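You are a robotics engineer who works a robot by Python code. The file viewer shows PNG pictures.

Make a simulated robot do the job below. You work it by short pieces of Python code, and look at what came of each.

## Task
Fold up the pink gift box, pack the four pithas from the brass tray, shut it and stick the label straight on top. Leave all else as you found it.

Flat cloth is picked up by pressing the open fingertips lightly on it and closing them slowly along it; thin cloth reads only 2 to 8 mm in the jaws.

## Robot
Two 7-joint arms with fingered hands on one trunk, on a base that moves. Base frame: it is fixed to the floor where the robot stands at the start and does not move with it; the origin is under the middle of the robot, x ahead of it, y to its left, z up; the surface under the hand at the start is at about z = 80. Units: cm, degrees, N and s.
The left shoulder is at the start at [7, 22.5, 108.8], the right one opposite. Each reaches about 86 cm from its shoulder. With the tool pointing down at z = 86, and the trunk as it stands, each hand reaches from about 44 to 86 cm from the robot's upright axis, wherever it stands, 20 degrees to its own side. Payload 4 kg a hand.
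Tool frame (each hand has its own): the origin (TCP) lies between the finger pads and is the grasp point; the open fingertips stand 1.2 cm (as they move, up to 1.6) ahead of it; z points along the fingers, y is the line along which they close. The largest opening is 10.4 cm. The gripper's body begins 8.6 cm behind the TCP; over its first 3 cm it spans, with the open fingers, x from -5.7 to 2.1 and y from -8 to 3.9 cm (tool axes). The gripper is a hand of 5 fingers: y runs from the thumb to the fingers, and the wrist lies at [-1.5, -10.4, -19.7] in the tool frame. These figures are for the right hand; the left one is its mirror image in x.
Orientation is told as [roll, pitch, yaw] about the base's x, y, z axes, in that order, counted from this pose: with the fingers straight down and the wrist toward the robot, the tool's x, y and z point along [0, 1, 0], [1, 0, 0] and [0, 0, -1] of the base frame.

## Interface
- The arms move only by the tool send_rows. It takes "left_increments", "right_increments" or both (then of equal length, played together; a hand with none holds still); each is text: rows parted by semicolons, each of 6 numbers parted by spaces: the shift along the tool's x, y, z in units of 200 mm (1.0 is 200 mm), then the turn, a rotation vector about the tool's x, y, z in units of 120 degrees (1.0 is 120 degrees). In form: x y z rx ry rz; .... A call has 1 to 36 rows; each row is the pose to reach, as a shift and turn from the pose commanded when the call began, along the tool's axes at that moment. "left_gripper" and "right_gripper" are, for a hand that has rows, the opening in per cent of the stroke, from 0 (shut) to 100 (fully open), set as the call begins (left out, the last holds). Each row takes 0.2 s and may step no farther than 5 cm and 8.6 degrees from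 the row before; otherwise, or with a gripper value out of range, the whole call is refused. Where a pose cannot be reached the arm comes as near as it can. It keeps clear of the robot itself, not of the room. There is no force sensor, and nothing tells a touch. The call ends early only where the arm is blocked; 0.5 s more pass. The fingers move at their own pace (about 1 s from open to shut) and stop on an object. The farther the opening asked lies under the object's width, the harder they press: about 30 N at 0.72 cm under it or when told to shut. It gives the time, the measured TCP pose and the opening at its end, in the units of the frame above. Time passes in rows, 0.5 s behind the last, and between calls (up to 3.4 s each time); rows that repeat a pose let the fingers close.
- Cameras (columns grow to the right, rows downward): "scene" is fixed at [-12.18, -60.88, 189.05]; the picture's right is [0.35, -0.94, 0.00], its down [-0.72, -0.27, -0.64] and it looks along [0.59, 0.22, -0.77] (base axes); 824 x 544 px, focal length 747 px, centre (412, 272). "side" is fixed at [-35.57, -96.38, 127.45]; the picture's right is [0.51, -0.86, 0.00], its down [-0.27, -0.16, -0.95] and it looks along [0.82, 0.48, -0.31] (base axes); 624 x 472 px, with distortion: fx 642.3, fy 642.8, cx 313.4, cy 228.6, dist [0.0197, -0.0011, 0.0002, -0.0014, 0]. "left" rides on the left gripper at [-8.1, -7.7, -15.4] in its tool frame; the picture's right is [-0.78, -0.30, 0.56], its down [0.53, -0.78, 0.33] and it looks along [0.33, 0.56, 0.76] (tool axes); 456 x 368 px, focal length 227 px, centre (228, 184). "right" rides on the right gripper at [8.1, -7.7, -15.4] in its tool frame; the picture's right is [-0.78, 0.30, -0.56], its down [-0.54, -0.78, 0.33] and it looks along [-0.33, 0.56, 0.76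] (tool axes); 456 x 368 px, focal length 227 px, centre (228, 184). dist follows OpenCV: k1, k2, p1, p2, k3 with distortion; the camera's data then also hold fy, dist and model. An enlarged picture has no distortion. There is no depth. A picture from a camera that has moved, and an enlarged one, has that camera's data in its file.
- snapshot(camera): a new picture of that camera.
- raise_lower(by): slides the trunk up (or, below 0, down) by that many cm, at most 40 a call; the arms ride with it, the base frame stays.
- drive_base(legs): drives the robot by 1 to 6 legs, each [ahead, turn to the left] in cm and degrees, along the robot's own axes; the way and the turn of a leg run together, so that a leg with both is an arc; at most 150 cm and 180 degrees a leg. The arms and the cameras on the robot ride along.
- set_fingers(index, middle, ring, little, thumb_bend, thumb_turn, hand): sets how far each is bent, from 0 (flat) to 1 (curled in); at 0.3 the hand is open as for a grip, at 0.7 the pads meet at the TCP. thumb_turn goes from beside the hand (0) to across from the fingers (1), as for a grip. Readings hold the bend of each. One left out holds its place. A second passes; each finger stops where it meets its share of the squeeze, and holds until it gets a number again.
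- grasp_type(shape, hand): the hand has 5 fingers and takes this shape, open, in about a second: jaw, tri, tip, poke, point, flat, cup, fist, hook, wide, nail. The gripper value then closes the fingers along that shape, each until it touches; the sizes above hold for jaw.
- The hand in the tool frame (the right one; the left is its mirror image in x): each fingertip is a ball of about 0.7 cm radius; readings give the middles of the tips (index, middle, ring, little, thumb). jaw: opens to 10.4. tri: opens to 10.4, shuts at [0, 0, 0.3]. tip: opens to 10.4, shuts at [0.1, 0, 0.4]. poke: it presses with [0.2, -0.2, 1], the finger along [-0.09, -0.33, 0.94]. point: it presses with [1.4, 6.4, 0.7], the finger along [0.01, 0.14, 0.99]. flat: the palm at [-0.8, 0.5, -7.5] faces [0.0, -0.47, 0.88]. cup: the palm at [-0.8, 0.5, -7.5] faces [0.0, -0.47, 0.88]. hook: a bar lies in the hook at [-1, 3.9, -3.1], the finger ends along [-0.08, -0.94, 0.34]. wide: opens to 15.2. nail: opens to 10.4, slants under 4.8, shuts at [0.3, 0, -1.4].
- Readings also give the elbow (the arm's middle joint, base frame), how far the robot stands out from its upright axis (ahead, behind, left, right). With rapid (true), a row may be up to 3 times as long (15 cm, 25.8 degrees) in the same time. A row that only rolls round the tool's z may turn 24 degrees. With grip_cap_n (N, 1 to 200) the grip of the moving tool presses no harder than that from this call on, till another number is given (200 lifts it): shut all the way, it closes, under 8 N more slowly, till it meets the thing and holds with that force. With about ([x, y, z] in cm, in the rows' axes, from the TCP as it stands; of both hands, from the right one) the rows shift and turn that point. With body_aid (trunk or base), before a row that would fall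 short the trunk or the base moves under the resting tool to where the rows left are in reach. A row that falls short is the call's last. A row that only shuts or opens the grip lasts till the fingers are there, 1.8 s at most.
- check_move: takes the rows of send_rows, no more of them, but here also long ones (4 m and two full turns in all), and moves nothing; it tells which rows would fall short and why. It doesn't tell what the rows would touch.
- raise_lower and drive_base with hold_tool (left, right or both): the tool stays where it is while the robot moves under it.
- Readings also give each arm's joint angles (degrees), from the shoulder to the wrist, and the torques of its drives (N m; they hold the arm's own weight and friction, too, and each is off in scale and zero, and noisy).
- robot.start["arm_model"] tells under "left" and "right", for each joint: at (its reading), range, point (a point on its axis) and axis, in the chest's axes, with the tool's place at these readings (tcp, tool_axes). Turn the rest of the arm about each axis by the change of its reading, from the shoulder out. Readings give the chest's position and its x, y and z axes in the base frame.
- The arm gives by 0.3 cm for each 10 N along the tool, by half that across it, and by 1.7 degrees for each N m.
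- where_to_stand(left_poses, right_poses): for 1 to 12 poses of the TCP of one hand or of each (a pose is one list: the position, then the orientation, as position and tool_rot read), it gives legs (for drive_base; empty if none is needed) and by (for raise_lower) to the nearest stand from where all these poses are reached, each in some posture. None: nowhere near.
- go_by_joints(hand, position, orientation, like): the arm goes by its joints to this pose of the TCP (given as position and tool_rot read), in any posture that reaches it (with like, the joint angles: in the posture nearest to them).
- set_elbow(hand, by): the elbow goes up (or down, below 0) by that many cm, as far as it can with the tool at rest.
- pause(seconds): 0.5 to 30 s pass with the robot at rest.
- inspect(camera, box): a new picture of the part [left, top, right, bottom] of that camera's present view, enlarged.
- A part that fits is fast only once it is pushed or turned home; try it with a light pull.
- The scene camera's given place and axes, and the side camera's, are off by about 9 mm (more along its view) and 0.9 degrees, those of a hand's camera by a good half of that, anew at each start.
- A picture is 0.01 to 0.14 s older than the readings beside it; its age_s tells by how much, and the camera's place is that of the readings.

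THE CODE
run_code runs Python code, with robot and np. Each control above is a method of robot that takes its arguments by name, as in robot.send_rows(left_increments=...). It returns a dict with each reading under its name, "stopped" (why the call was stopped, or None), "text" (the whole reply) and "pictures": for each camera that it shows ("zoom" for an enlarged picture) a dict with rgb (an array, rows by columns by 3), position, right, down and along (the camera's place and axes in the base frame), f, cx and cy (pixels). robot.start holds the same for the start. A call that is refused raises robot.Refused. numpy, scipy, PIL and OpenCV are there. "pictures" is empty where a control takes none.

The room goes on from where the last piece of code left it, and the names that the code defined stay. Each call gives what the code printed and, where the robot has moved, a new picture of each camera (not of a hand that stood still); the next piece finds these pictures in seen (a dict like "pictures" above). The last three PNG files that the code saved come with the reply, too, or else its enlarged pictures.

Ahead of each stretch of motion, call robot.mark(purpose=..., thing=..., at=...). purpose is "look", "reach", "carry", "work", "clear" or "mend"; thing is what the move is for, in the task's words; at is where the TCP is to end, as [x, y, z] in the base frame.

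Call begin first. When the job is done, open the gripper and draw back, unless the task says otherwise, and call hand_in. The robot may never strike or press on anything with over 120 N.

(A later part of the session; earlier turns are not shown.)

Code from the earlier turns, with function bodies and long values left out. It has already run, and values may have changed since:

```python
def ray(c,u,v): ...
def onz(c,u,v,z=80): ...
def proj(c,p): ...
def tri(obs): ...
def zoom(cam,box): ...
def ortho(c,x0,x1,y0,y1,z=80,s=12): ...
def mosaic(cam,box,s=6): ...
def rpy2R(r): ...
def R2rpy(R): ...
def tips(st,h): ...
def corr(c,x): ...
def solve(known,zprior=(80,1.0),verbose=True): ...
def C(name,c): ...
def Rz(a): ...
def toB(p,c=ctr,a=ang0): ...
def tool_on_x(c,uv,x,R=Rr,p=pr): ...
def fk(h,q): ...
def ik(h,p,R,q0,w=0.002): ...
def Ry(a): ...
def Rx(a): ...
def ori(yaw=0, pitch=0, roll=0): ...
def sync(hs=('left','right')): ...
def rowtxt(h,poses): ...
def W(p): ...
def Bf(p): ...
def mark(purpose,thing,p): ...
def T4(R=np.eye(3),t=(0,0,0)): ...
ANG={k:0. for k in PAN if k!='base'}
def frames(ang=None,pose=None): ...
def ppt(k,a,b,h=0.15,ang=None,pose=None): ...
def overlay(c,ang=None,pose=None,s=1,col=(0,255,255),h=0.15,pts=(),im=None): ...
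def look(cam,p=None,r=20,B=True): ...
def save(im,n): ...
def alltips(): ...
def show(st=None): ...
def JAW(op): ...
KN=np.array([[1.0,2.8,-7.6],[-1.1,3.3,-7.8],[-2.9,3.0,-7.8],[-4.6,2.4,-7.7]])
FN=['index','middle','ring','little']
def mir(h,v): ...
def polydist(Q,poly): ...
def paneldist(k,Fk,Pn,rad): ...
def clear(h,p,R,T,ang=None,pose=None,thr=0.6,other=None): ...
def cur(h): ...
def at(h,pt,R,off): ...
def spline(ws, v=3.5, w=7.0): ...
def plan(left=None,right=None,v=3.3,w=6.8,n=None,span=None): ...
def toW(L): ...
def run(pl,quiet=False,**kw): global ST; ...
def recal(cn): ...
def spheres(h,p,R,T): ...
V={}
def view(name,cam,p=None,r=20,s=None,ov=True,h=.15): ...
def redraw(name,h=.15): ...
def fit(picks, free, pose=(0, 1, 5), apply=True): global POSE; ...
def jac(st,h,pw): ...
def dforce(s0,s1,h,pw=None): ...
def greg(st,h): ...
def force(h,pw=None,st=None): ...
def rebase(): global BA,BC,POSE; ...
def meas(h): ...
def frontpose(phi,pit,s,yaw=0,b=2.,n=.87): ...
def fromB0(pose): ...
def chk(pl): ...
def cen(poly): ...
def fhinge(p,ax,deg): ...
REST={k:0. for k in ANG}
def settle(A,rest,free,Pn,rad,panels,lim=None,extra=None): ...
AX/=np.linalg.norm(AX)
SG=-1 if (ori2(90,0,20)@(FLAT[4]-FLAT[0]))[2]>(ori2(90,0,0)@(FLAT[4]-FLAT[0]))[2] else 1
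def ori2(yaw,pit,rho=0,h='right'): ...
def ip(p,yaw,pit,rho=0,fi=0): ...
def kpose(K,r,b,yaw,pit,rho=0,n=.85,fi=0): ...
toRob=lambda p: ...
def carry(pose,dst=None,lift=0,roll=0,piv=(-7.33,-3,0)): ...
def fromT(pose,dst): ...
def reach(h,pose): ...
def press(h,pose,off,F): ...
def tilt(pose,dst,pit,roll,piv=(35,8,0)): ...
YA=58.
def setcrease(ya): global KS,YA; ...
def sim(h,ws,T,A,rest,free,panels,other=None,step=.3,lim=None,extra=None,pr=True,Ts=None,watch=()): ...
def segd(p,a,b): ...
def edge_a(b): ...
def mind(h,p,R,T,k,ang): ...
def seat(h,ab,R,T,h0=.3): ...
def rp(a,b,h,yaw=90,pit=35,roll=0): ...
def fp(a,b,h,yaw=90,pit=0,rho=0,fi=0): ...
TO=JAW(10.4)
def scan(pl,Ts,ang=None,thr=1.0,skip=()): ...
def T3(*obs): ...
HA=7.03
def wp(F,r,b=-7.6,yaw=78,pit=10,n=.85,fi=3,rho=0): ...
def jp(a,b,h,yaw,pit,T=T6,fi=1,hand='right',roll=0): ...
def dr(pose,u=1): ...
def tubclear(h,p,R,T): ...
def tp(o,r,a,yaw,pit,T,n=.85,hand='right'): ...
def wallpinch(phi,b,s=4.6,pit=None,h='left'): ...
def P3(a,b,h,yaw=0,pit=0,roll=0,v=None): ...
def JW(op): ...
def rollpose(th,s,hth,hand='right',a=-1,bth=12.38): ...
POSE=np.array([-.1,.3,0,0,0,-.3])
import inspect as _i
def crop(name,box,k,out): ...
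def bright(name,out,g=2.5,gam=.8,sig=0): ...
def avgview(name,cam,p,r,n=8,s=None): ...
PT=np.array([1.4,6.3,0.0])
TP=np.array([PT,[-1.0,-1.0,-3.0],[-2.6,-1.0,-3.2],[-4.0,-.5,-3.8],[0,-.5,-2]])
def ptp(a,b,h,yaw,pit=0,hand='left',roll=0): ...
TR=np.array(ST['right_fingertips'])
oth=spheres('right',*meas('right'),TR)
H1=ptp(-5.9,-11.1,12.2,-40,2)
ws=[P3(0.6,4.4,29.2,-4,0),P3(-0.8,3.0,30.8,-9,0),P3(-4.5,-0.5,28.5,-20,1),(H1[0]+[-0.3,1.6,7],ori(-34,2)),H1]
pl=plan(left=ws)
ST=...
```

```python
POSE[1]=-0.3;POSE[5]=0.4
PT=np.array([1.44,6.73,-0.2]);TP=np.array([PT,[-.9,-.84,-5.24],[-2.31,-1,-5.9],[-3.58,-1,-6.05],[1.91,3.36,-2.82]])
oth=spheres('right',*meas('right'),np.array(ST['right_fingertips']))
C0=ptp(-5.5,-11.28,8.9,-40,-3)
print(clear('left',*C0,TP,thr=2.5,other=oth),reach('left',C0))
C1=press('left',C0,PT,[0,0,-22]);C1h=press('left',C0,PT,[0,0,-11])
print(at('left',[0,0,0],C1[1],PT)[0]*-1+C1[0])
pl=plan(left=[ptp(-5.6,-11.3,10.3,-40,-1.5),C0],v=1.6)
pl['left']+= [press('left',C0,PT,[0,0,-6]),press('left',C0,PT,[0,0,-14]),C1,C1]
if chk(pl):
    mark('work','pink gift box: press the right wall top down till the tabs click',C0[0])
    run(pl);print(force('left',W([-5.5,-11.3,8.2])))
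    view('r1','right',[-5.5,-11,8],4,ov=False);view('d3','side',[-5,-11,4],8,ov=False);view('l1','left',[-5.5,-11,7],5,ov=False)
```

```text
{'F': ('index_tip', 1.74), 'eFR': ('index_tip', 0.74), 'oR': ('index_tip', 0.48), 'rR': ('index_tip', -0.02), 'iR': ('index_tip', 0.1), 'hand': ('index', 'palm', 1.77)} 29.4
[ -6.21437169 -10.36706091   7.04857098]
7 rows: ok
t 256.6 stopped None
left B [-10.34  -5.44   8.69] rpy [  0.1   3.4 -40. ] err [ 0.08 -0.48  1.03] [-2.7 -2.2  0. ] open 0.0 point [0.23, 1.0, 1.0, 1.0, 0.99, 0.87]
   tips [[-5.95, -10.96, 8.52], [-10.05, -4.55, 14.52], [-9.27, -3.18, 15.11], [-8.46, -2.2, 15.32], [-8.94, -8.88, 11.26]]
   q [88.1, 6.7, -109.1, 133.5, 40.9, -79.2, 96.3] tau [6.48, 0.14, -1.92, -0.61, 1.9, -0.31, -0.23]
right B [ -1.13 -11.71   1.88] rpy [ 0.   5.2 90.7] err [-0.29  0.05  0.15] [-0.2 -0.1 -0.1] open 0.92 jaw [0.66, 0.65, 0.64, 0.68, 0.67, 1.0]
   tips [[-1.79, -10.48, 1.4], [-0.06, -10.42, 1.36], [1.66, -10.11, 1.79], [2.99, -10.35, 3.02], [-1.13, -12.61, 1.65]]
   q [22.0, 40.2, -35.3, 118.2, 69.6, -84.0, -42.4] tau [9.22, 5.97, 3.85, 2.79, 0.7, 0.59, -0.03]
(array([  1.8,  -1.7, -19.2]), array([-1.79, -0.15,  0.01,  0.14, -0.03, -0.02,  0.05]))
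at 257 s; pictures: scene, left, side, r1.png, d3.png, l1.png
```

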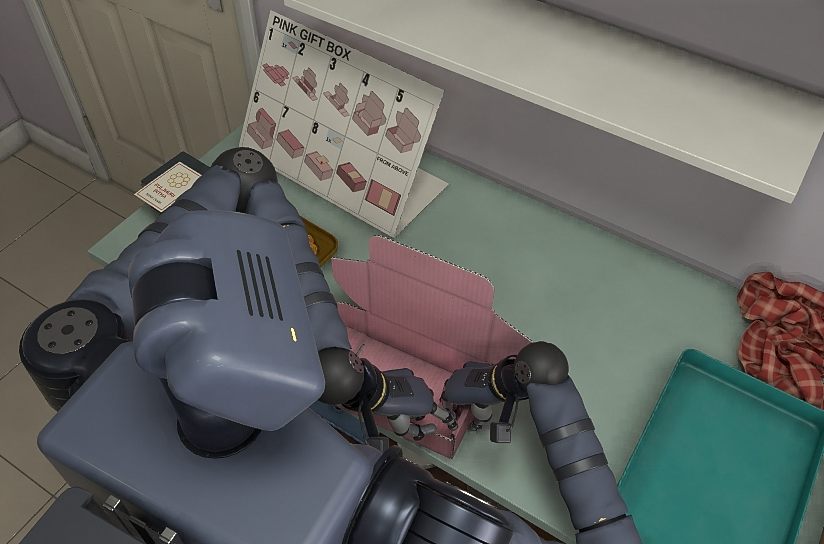

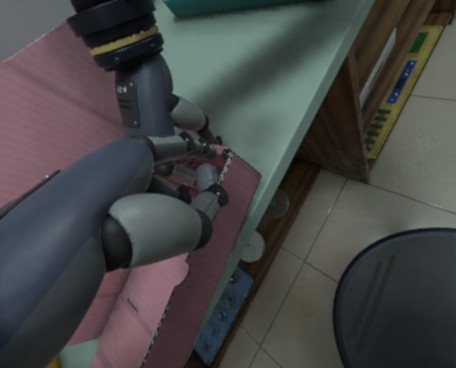

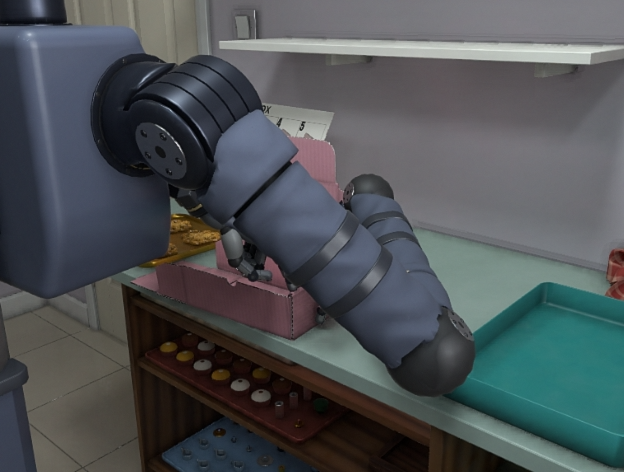

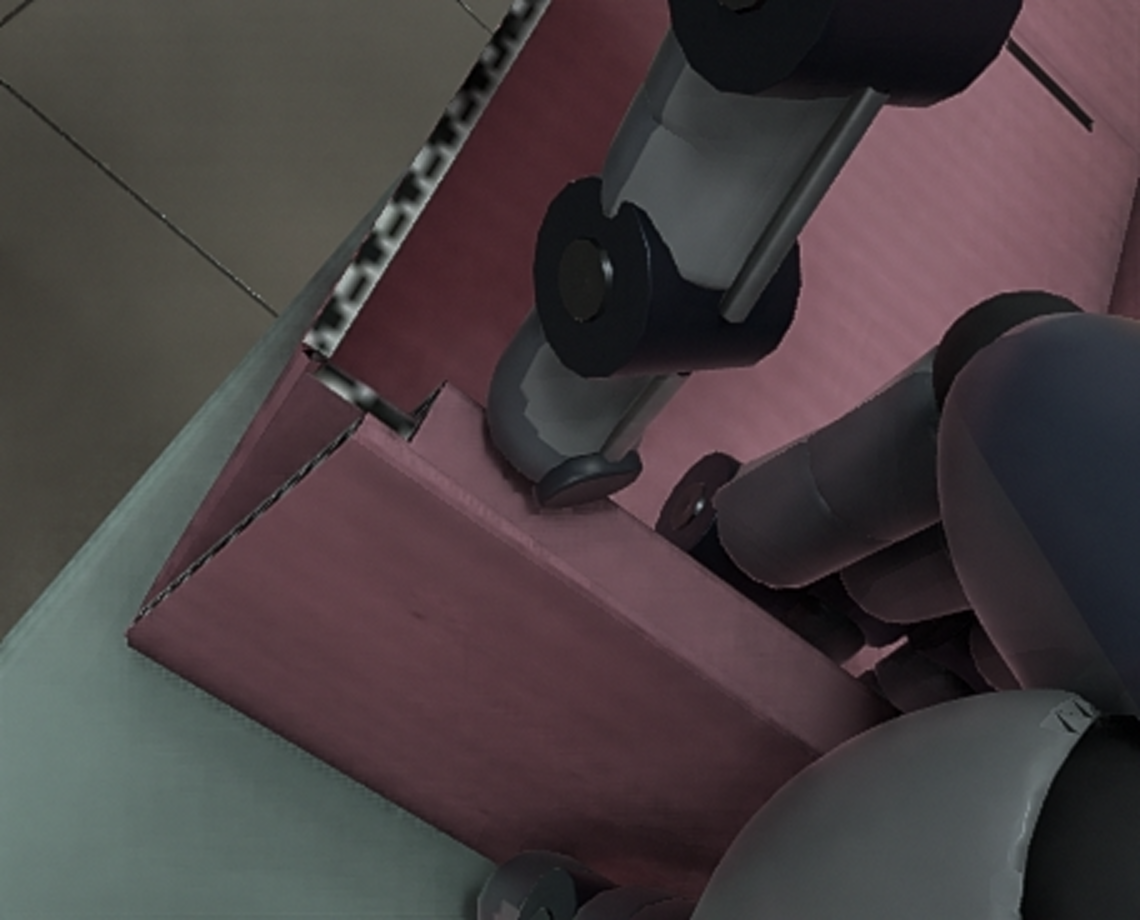

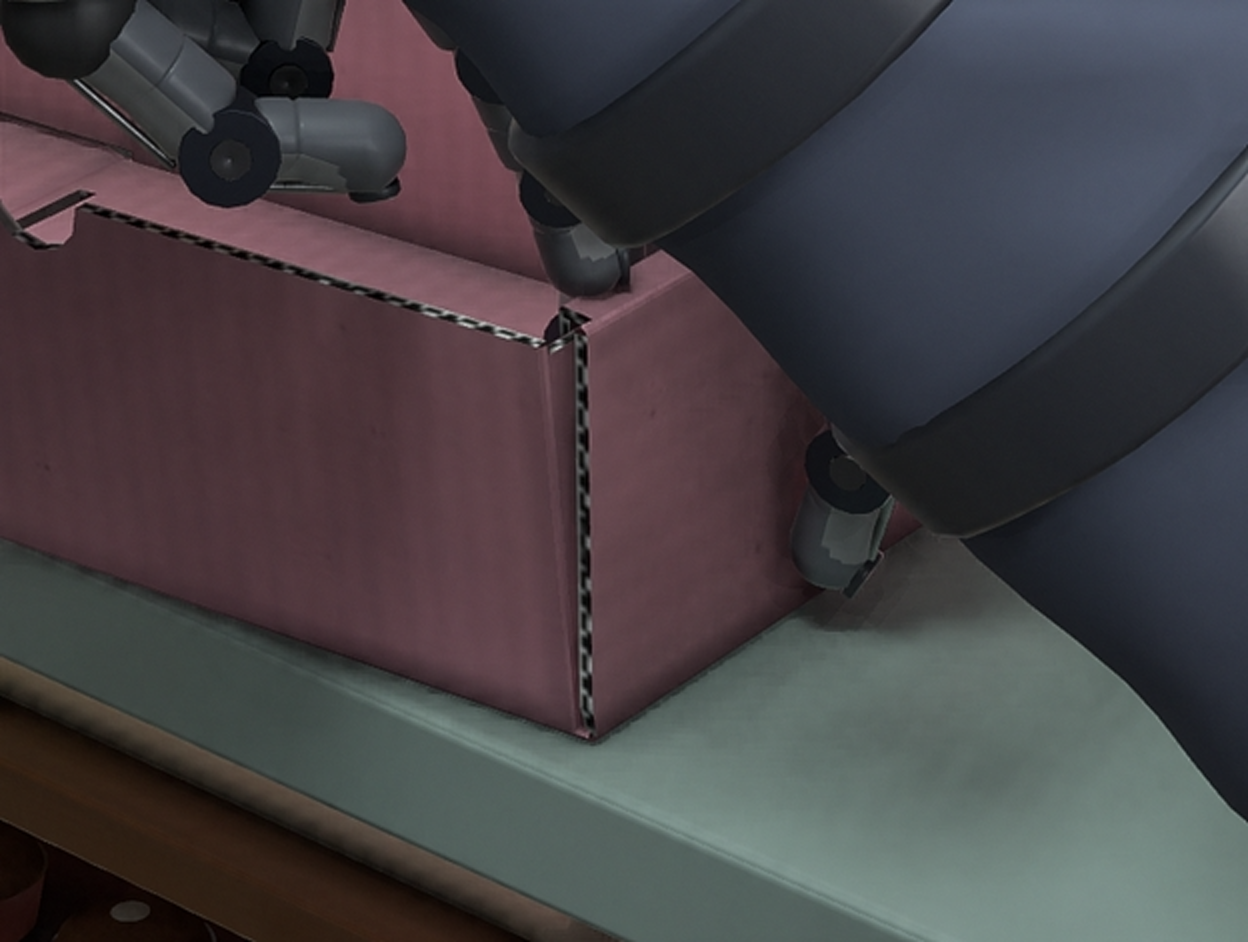

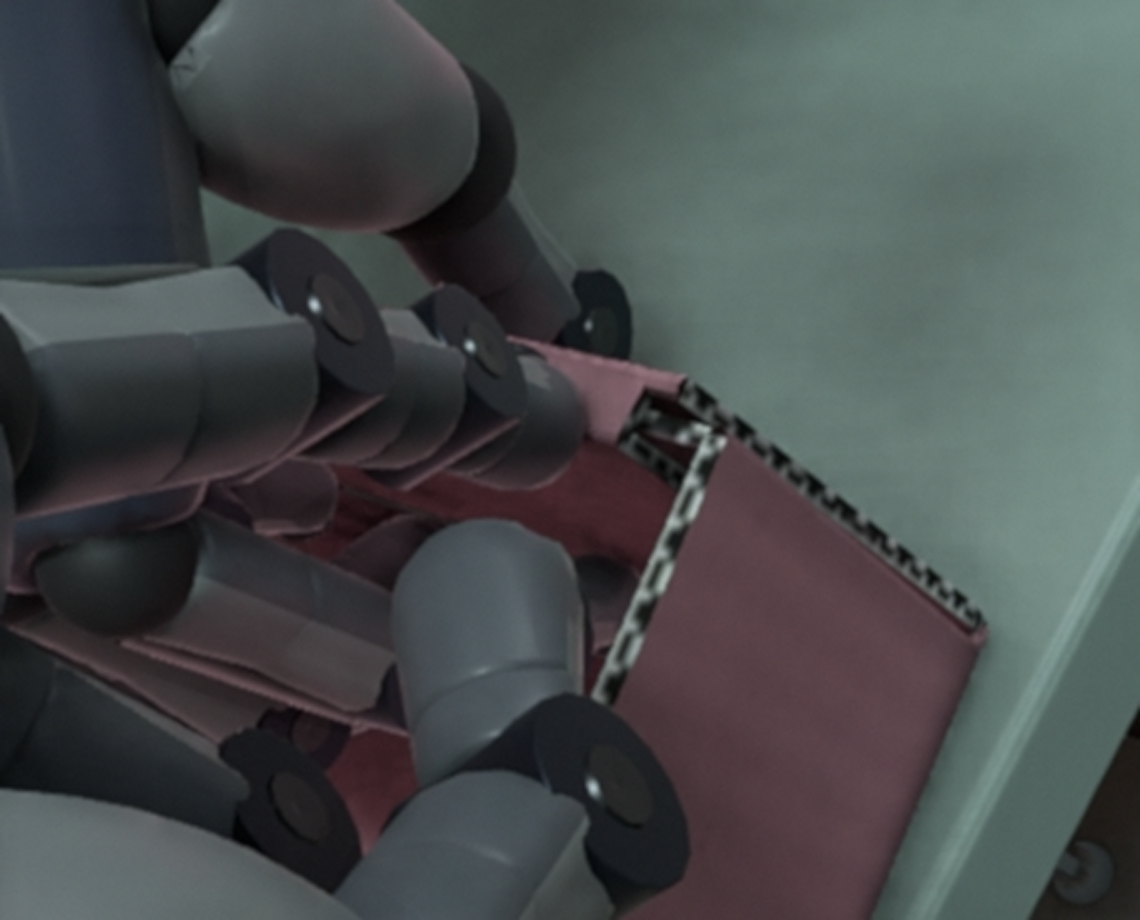

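```python
H2=ptp(-6.0,-9.5,13.5,-42,2)
pR,RR=cur('right')
pl={'left':[press('left',C0,PT,[0,0,-10]),ptp(-5.6,-11.2,9.4,-40,-3),ptp(-5.7,-10.8,11.4,-41,0),H2],'right':[(pR+np.array([0,0,.2])*u,RR) for u in (0,.3,.7,1)]}
if chk(pl):
    mark('clear','pink gift box: right wall',H2[0])
    run(pl,right_gripper=38,grip_cap_n=20)
    view('r1','right',[-4.5,-11,6],6,ov=False);view('d3','side',[-5,-11,4],8,ov=False);view('l1','left',[-4.5,-11,4],6,ov=False)
```

```text
4 rows: ok
t 258.0 stopped None
left B [-9.89 -3.97 13.05] rpy [  0.2  -2.2 -42. ] err [ 0.14 -0.03 -0.01] [ 0.  -0.3  0. ] open 9.62 point [0.29, 1.0, 1.0, 1.0, 0.99, 0.87]
   tips [[-6.25, -9.18, 13.31], [-9.99, -2.72, 18.82], [-9.2, -1.35, 19.38], [-8.38, -0.38, 19.59], [-8.81, -7.28, 15.93]]
   q [92.1, 11.7, -105.1, 141.0, 40.0, -81.0, 95.7] tau [10.9, -0.05, 4.71, 0.66, -0.82, -0.15, 0.0]
right B [ -0.97 -11.74   2.02] rpy [ 0.   5.2 90.8] err [-0.13  0.02  0.09] [-0.2 -0.1  0. ] open 3.88 jaw [0.55, 0.55, 0.54, 0.55, 0.56, 1.0]
   tips [[-1.65, -9.11, 1.43], [0.08, -9.18, 1.43], [1.78, -8.86, 1.83], [3.21, -8.68, 2.95], [-0.95, -14.41, 1.98]]
   q [22.2, 40.3, -35.2, 118.4, 69.8, -84.2, -42.2] tau [8.8, 6.69, 4.26, 2.61, 0.46, 0.6, -0.15]
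at 258 s; pictures: scene, right, left, side, r1.png, d3.png, l1.png
```

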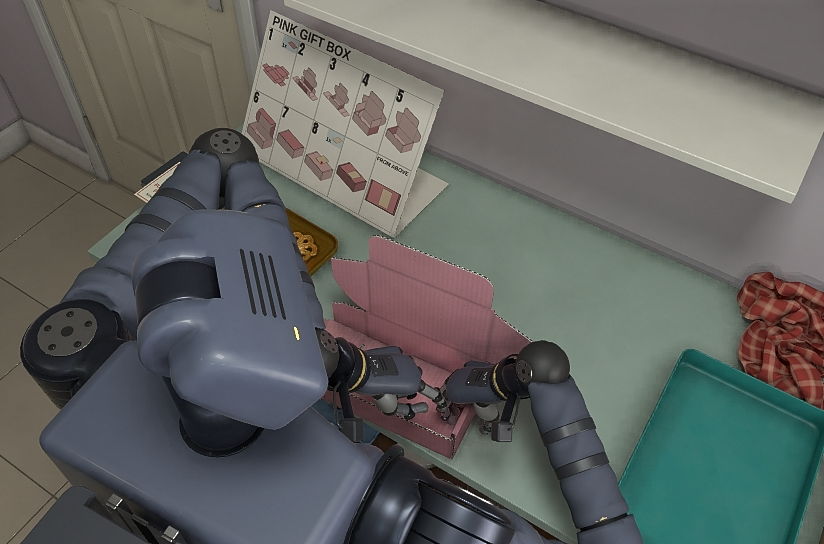

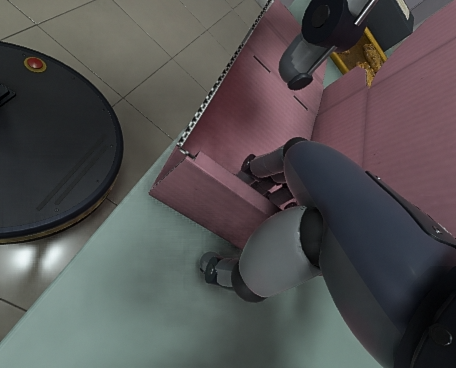

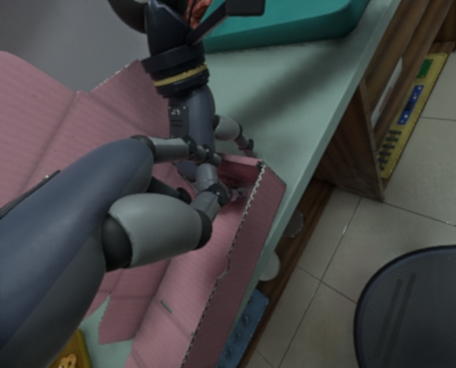

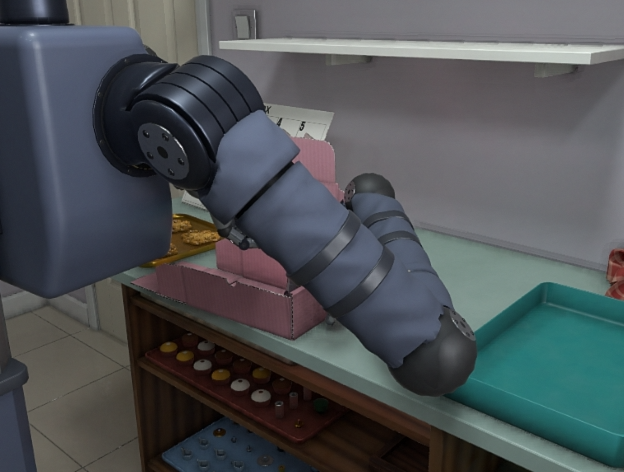

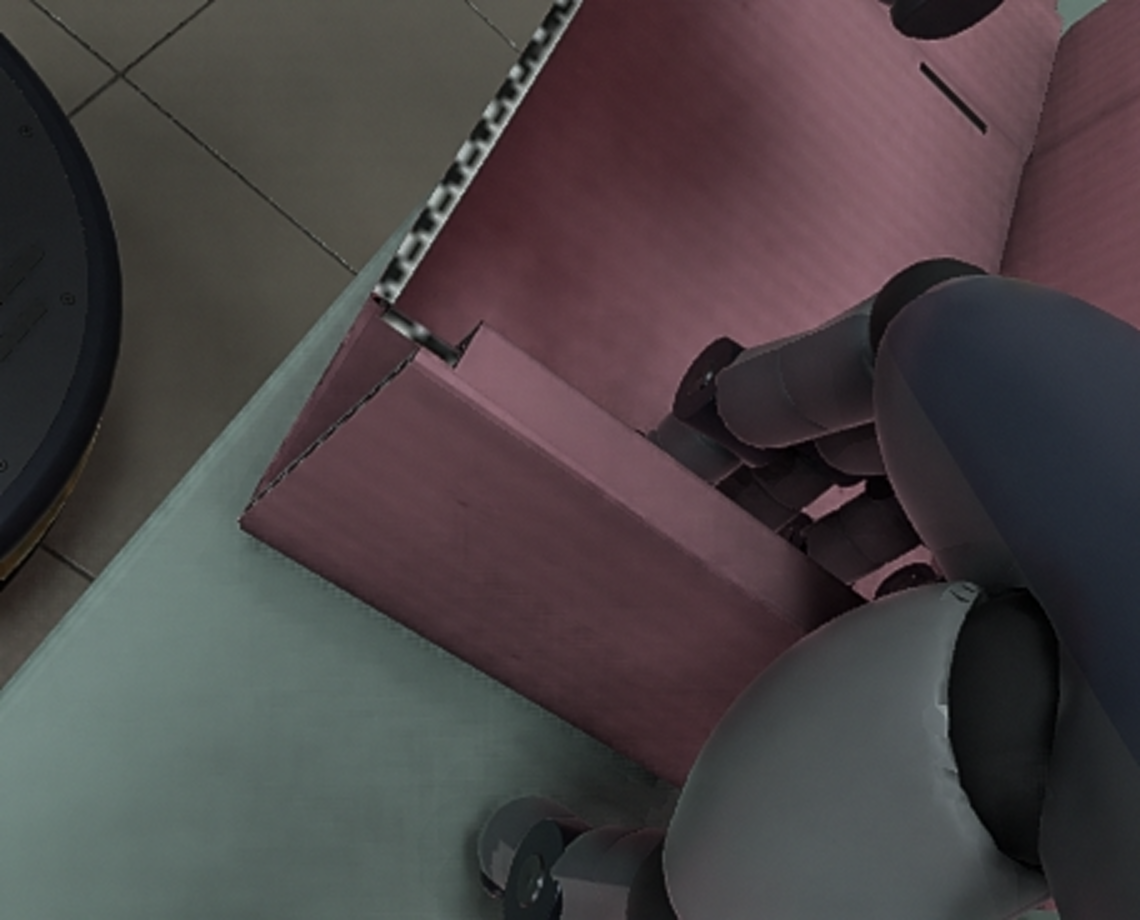

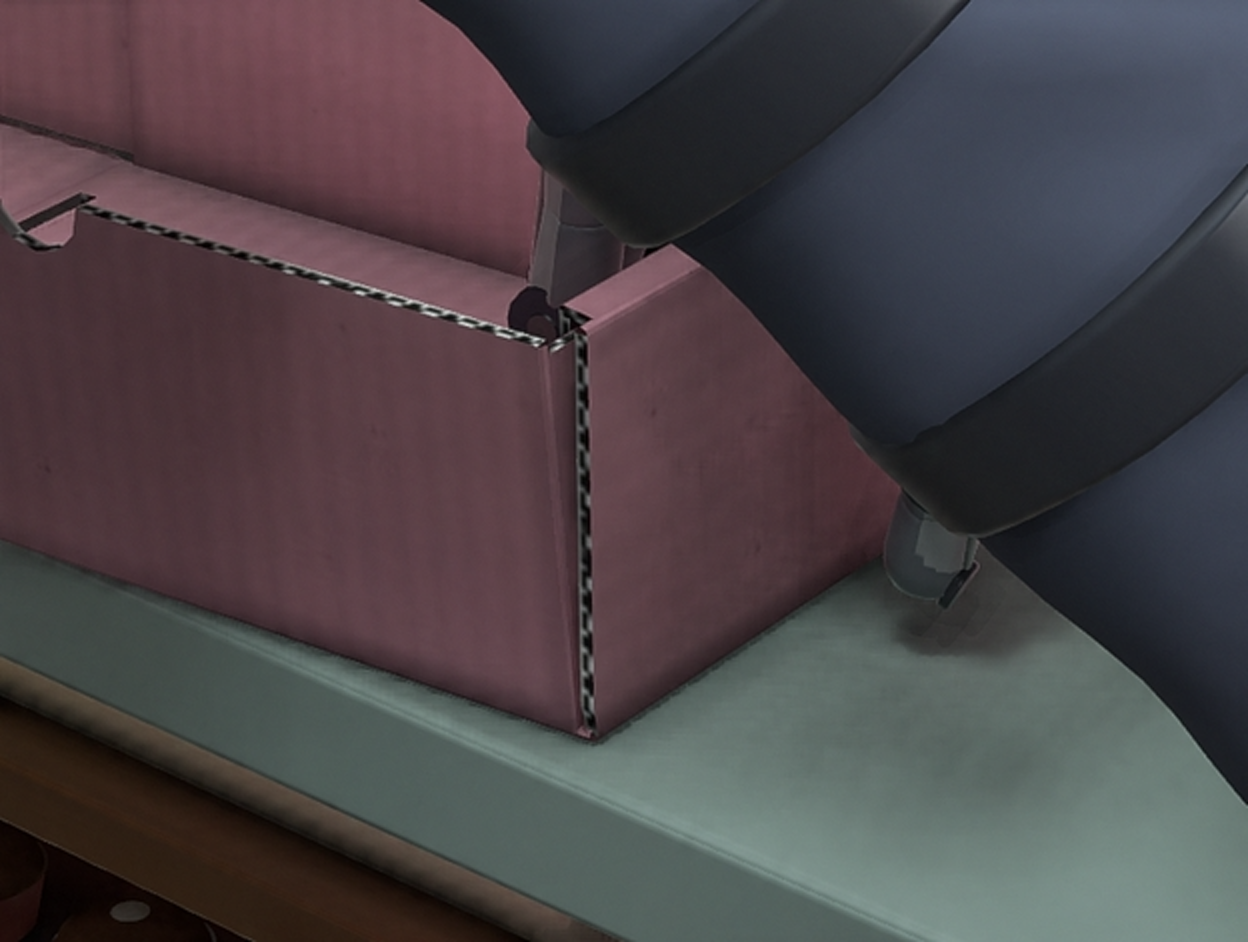

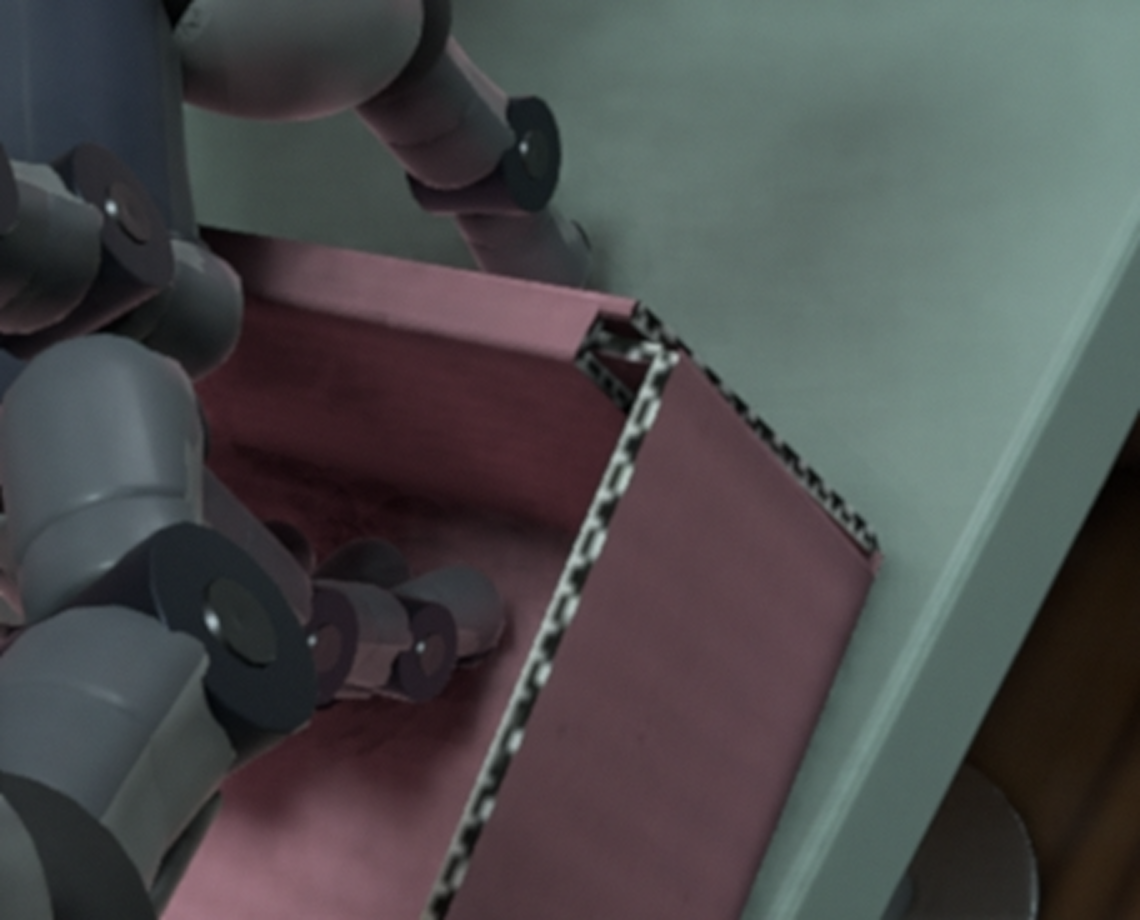

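```python
avgview('l4','left',[-3,-10.8,.5],3.5,n=3);bright('l4','c1',3.2,.9)
ANG.update(rR=88,iR=92,oR=90)
view('s1','scene',[2,0,8],22,ov=True)
view('r2','right',[0,14,4],16,ov=True)
```

```text
at 258 s; pictures: c1.png, s1.png, r2.png
```

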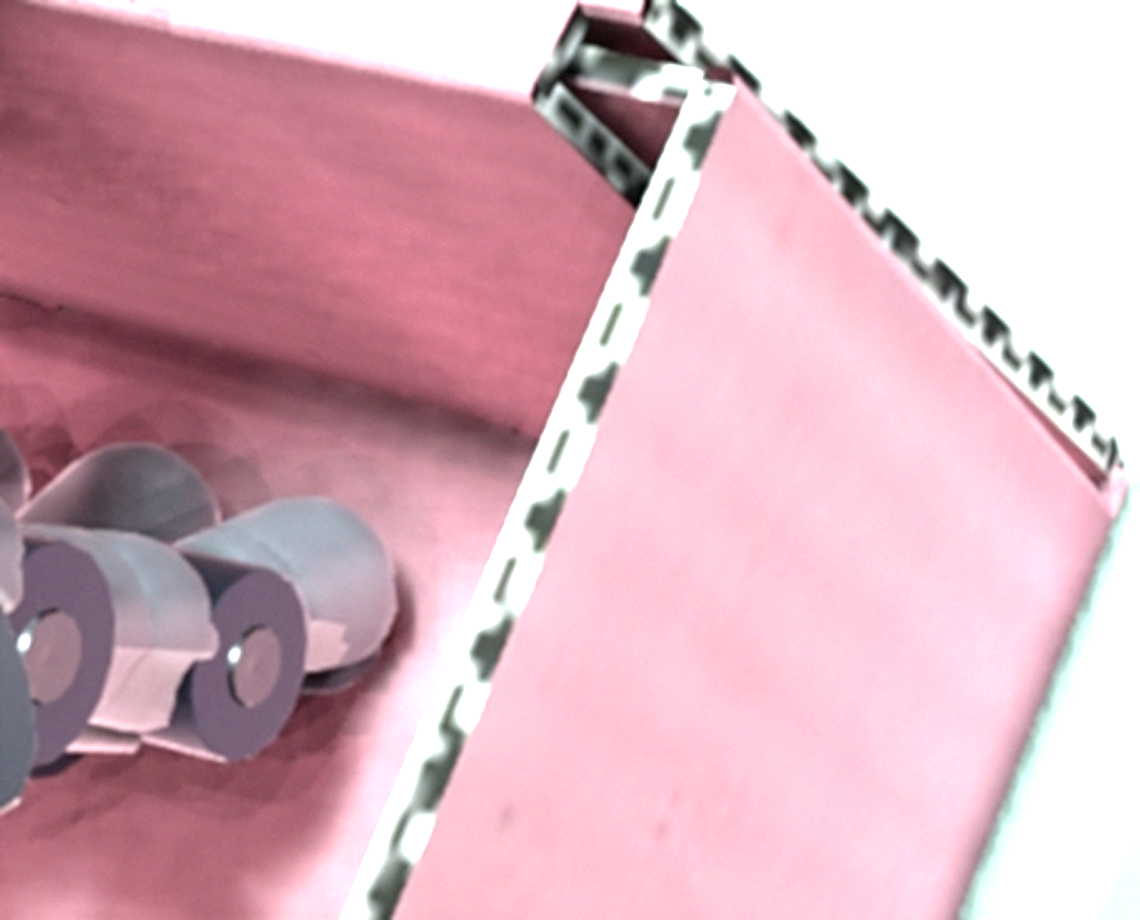

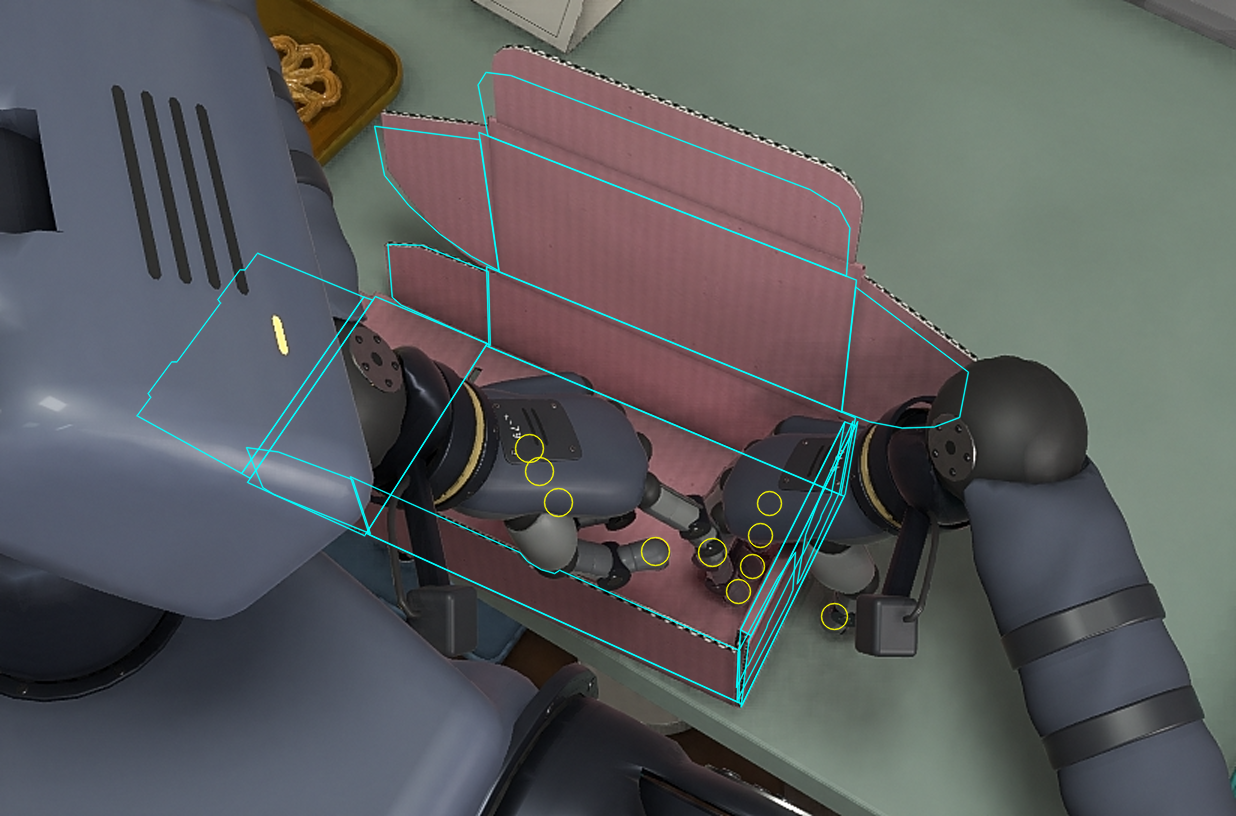

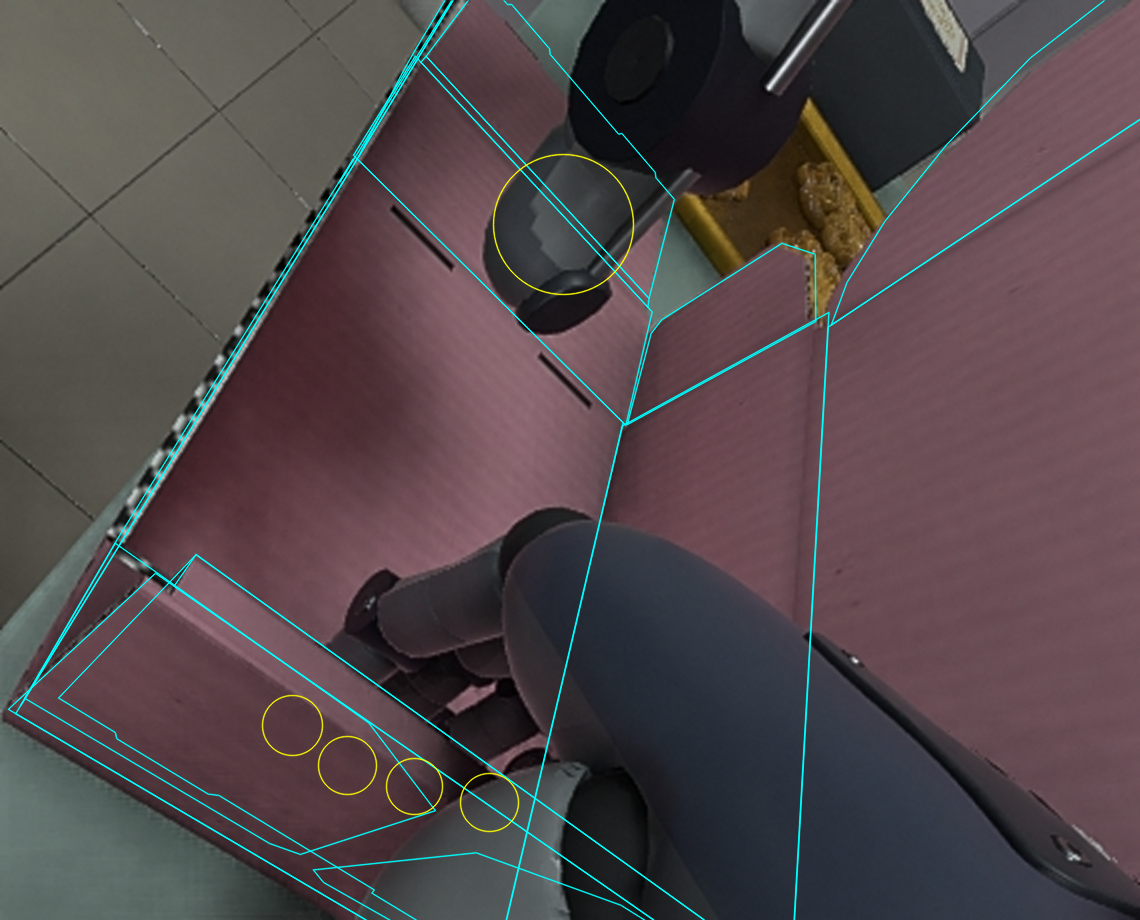

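```python
fit([('l1','oR',(-7.2,-19.17,.15),(638,308)),('l1','oR',(-7.2,-11.5,.15),(876,553)),('l1','F',(-14.57,-11.2,.15),(668,350)),
('r2','oR',(-7.2,-19.17,.15),(141,582)),('r2','oR',(-7.2,-11.5,.15),(7,715)),('r2','base',(-5.15,10.9,.3),(392,207)),('r2','base',(-2.3,10.9,.3),(453,267)),('r2','base',(2.3,10.9,.3),(540,355)),('r2','base',(5.15,10.9,.3),(591,406)),
('s1','lid',(28.45,10.5),(492,120)),('s1','lid',(28.45,-10.5),(863,266)),('s1','wL',(25.43,17.0),(383,114)),('s1','eKL',(12.72,17.97),(387,245)),('r2','eKL',(12.72,17.97),(774,247)),('s1','K',(14.7,11.3),(488,266)),('s1','tuck',(35.3,7.9,.15),(520,46)),('r2','K',(14.7,11.3),(812,330))],['F','K','lid','tuck','eKL','wL'])
rebase()
print([round(edge_a(b),1) for b in(-12,0,12,20,27)])
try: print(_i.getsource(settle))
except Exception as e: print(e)
print(YA, KN, AX,SG)
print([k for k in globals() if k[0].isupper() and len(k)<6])
```

```text
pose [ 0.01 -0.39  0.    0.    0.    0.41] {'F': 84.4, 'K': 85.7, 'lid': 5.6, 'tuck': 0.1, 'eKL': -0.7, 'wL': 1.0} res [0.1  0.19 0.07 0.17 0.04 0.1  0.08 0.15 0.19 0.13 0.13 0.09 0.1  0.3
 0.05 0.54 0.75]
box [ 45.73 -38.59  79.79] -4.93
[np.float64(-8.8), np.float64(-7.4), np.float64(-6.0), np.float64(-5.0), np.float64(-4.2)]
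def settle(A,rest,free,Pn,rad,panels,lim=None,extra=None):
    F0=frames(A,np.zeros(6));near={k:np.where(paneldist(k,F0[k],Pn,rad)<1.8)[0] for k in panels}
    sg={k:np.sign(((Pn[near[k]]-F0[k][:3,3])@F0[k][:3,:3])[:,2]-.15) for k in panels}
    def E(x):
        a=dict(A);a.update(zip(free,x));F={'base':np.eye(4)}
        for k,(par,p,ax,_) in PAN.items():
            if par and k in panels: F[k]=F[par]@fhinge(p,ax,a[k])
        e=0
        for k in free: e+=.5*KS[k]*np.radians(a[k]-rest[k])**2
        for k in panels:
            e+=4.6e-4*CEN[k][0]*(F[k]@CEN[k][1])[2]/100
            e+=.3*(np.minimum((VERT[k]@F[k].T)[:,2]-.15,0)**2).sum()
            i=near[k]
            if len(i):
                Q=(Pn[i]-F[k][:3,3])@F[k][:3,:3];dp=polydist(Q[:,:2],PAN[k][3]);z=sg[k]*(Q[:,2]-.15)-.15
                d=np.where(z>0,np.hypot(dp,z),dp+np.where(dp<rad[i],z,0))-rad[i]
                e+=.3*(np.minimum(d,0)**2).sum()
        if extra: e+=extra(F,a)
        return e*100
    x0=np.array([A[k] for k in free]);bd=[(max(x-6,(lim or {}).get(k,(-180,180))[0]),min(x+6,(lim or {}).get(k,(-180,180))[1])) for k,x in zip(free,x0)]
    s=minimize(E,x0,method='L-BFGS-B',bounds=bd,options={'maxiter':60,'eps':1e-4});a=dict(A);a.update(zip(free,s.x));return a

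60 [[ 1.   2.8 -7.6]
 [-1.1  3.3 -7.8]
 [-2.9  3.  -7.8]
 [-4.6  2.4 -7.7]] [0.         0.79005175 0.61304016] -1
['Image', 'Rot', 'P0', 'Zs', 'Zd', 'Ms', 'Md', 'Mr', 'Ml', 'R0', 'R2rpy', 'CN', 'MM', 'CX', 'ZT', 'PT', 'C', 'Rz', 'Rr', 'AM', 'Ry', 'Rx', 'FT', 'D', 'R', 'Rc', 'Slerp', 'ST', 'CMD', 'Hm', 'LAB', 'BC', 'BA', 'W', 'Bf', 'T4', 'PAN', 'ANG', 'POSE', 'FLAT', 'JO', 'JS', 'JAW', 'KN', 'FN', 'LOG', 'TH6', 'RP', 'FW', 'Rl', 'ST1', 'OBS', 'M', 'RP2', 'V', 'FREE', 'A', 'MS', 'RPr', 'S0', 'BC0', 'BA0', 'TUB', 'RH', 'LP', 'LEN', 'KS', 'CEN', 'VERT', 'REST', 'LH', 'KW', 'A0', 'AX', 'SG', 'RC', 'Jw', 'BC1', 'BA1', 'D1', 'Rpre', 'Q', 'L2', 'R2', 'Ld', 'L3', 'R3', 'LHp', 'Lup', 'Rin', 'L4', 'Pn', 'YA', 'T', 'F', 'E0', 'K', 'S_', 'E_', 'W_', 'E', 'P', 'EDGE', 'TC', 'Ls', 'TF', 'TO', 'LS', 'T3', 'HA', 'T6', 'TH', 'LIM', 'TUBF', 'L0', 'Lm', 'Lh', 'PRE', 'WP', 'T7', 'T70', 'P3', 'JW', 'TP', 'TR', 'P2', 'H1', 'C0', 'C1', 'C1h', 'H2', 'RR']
at 258 s; pictures: none, as the robot has not moved
```

```python
_sph0=spheres
def spheres(h,p,R,T):
    if T[1][2]>-4.5: return _sph0(h,p,R,T)
    S=[]
    def cap(n,a,b,r0,r1,k):
        for t in np.linspace(0,1,k): S.append((n,np.array(a,float)+(np.array(b,float)-np.array(a,float))*t,r0+(r1-r0)*t))
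    d=T[0]-KN[0];nr=np.array([0,d[2],-d[1]])/np.hypot(d[1],d[2]);pip=KN[0]+.52*d+.7*nr;dip=KN[0]+.84*d+.45*nr
    cap('index',KN[0],pip,.85,.9,6);cap('index',pip,dip,.85,.8,4);S.append(('index_tip',T[0],.7))
    for i in range(4): cap('palm',[KN[i][0]*.8-.3,-4.5,-13.2],KN[i],1.6,1.1,7)
    for i in range(1,4):
        k=.8 if i==3 else 1;pip=KN[i]+k*np.array([0,-1.2,4.3]);dip=pip+k*np.array([0,-2.6,-.2]);dip[0]=T[i][0];pip[0]=(KN[i][0]+T[i][0])/2
        cap(FN[i],KN[i],pip,.85,.9,5);cap(FN[i],pip,dip,.85,.8,4);S.append((FN[i]+'_tip',T[i],.7))
    cap('thumbbase',[.2,-3.3,-9.3],[.6,-2.2,-4.8],1.5,1.2,5);cap('thumb',[.6,-2.2,-4.8],[1.2,.3,-2.2],.9,.9,4);cap('thumb',[1.2,.3,-2.2],T[4],.85,.7,3)
    cap('wrist',[-1.5,-6.2,-16.3],[-1.5,-10.4,-19.7],3.6,4.2,3);S.append(('cam',np.array([8.6,-8.4,-16.4]),2.7));cap('cam',[7,-8.8,-17],[2,-9.5,-18.5],1.2,1.2,3)
    return [s[0] for s in S],np.array([mir(h,s[1]) for s in S])@R.T+p,np.array([s[2] for s in S])
print(ST['left_fingertips'],ST['left_elbow'],Bf(ST['left_elbow']))
TP=np.array([mir('left',t) for t in ST['left_fingertips']]);PT=TP[0].copy()
def ptp(a,b,h,yaw,pit=0,hand='left',roll=0): return at(hand,[a,b,h],ori(yaw,pit,roll),PT)
def earp(k,th,yaw,pit=18,r=4.7,h=4.6,n=.9):
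    sg=1 if k=='K' else -1;t=np.radians(th);ha=HA+h/np.tan(np.radians(ANG[k]+1))
    return ptp(sg*(ha-r*np.sin(t)+n*np.cos(t)),11.2+r*np.cos(t)+n*np.sin(t),h,yaw,pit)
# right hold
RHs=ori(90,-4);pRs=seat('right',(-1,-9.4),RHs,TO);RH=(pRs,RHs);print(pRs,clear('right',*RH,TO,thr=1.2))
RHp=press('right',RH,[-.3,5.85,.35],[0,0,-27])
app=[ptp(-5,-1,14.3,-52,6),ptp(-1.5,11,13.5,-68,12),ptp(3.5,19.5,10,-83,17),ptp(7.6,20.6,6.5,-90,18),ptp(9.4,18.3,5,-91,18),earp('K',-10,-90)]
stK=[earp('K',t,y) for t,y in((10,-88),(35,-83),(60,-76),(85,-69),(110,-62),(132,-57),(152,-54))]
pl=plan(left=app);scan(pl,{'left':TP,'right':TO},thr=1.2);print([reach('left',x) for x in pl['left']]);chk(pl)
pans=['K','eKL','lid','wL','F','eFL']
A,rest=sim('left',[app[-1]]+stK,TP,ANG,dict(REST,eKL=-1),['eKL'],pans,watch=[('eKL','index_tip')])
for x in stK: print(clear('left',*x,TP,ang={'eKL':170},thr=1.6))
```

```text
[[-1.44, 6.2, -0.02], [0.88, -0.69, -5.79], [2.43, -1.0, -6.36], [3.7, -1.03, -6.57], [-1.73, 3.13, -2.76]] [49.26, -9.37, 118.23] [ 1.00888424 29.41232264 38.44460014]
[-1.         -9.4         1.80849612] {'base': ('middle_tip', 0.0), 'eFR': ('thumbbase', 0.84), 'oR': ('thumbbase', 0.3), 'rR': ('thumbbase', 0.41), 'iR': ('thumbbase', 0.89), 'table': ('middle_tip', 0.3)}
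13 {'l': {'eKL': ('index', 1.02)}}
14 {'l': {'eKL': ('index', 0.58)}}
[23.9, 22.0, 20.8, 20.8, 21.8, 23.7, 26.4, 29.7, 33.8, 38.0, 42.0, 46.2, 49.6, 50.3, 49.3]
15 rows: left hand would fall short: row 2, 3, 4, 5, 6, 7, 8, 9, 10, 11 (row 2: joint 4 at its end (1 is at the shoulder); short by 3.0 cm and 4.0 degrees; another posture of the arm reaches the last pose; with body_aid the robot looks for a place from which the rows are in reach)
left 
1 {'eKL': 11} {'eKL:index': 0.2} low 3.9 [[11.5, 15.9, -0.7]]
2 {'eKL': 35} {'eKL:index_tip': 0.8} low 3.9 [[11.3, 15.9, -0.7]]
3 {'eKL': 59} {'eKL:index_tip': 1.3} low 3.9 [[11.2, 16.0, -0.7]]
4 {'eKL': 84} {'eKL:index_tip': 1.3} low 3.9 [[11.1, 16.0, -0.7]]
5 {'eKL': 109} {'eKL:index_tip': 1.3} low 3.9 [[11.1, 16.0, -0.7]]
6 {'eKL': 131} {'eKL:index_tip': 1.3} low 3.9 [[11.2, 16.0, -0.7]]
7 {'eKL': 150} {'eKL:index_tip': 1.3} low 3.9 [[11.3, 16.0, -0.7]]
{}
{}
{}
{}
{}
{}
{'eKL': ('index_tip', 1.52), 'wL': ('palm', 0.63)}
at 258 s; pictures: scene, side
```

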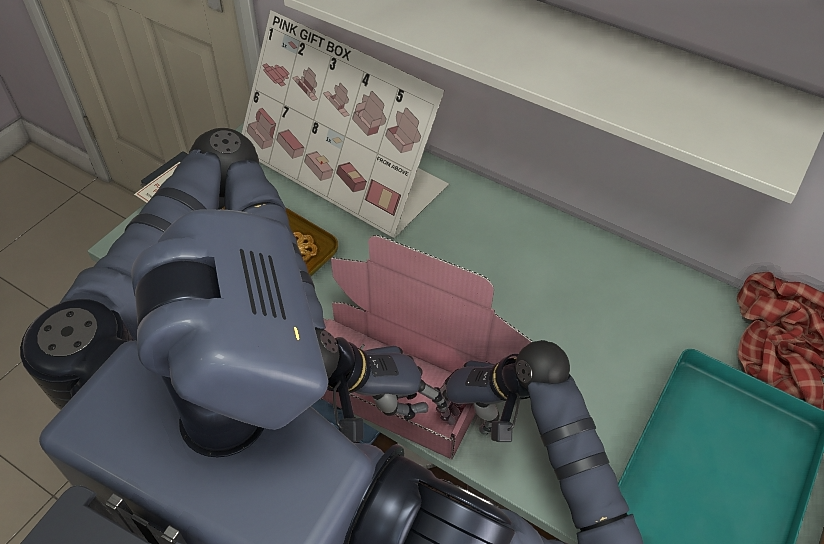

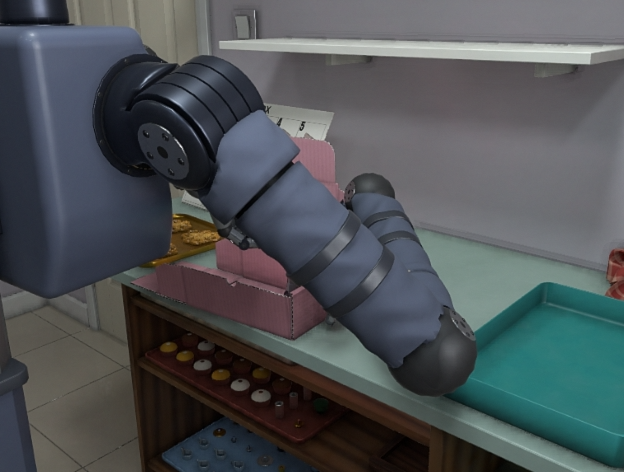

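```python
app=[ptp(-6,-5,13.6,-58,5),ptp(-4.5,2,13.2,-76,10),ptp(-1.5,11,12,-86,14),ptp(3.3,19.3,9.3,-89,17),ptp(7.6,20.6,6.3,-90,18),ptp(9.5,18.4,5,-91,18),earp('K',-11,-90)]
pl=plan(left=app);n=len(pl['left'])
pR,RR=cur('right')
rr=plan(right=[(pR+[0,.3,.1],RR),(RH[0]+[0,-.1,.35],RHs),RH],n=7)['right']
pl['right']=[cur('right')]*1+rr+[press('right',RH,[-.3,5.85,.35],[0,0,-f]) for f in(7,15,22,27)]
pl['right']+=[RHp]*(n-len(pl['right']))
scan(pl,{'left':TP,'right':TO},thr=1.0,skip=('base','table'));print([reach('left',x) for x in pl['left']]);print(len(pl['right']),n)
print([ (x[0]+x[1]@mir('left',[-1.5,-10.4,-19.7])).round(0).tolist() for x in pl['left']])
chk(pl)
```

```text
4 {'r': {'oR': ('thumbbase', 0.88), 'rR': ('thumbbase', 0.97)}}
5 {'r': {'oR': ('thumbbase', 0.6), 'rR': ('thumbbase', 0.68)}}
6 {'r': {'eFR': ('thumbbase', 0.95), 'oR': ('thumbbase', 0.42), 'rR': ('thumbbase', 0.51), 'iR': ('thumbbase', 0.99)}}
7 {'r': {'eFR': ('thumbbase', 0.84), 'oR': ('thumbbase', 0.3), 'rR': ('thumbbase', 0.41), 'iR': ('thumbbase', 0.89)}}
8 {'r': {'eFR': ('thumbbase', 0.84), 'oR': ('thumbbase', 0.34), 'rR': ('thumbbase', 0.38), 'iR': ('thumbbase', 0.84)}}
9 {'r': {'eFR': ('thumbbase', 0.89), 'oR': ('thumbbase', 0.31), 'rR': ('thumbbase', 0.4), 'iR': ('thumbbase', 0.88)}}
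10 {'r': {'eFR': ('thumbbase', 0.9), 'oR': ('thumbbase', 0.38), 'rR': ('thumbbase', 0.4), 'iR': ('thumbbase', 0.85)}}
11 {'r': {'eFR': ('thumbbase', 0.88), 'oR': ('thumbbase', 0.31), 'rR': ('thumbbase', 0.35), 'iR': ('thumbbase', 0.82)}}
12 {'r': {'eFR': ('thumbbase', 0.88), 'oR': ('thumbbase', 0.31), 'rR': ('thumbbase', 0.35), 'iR': ('thumbbase', 0.82)}}
13 {'r': {'eFR': ('thumbbase', 0.88), 'oR': ('thumbbase', 0.31), 'rR': ('thumbbase', 0.35), 'iR': ('thumbbase', 0.82)}}
14 {'r': {'eFR': ('thumbbase', 0.88), 'oR': ('thumbbase', 0.31), 'rR': ('thumbbase', 0.35), 'iR': ('thumbbase', 0.82)}}
15 {'l': {'eKL': ('index', 0.65)}, 'r': {'eFR': ('thumbbase', 0.88), 'oR': ('thumbbase', 0.31), 'rR': ('thumbbase', 0.35), 'iR': ('thumbbase', 0.82)}}
[24.6, 23.7, 23.4, 23.8, 25.2, 27.2, 29.3, 31.8, 34.6, 37.3, 40.3, 43.4, 46.8, 49.8, 50.4, 49.4]
16 16
[[-16.0, 7.0, 32.0], [-15.0, 9.0, 32.0], [-13.0, 13.0, 32.0], [-11.0, 16.0, 31.0], [-8.0, 19.0, 30.0], [-6.0, 23.0, 29.0], [-4.0, 26.0, 29.0], [-2.0, 30.0, 28.0], [0.0, 33.0, 27.0], [2.0, 36.0, 26.0], [4.0, 39.0, 25.0], [6.0, 41.0, 23.0], [9.0, 42.0, 21.0], [12.0, 42.0, 19.0], [13.0, 39.0, 18.0], [12.0, 38.0, 18.0]]
16 rows: left hand would fall short: row 3 (row 3: joint 4 at its end (1 is at the shoulder); short by 2.1 cm and 6.0 degrees; another posture of the arm reaches the last pose; with body_aid the robot looks for a place from which the rows are in reach)
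left
at 258 s; pictures: scene, side
```

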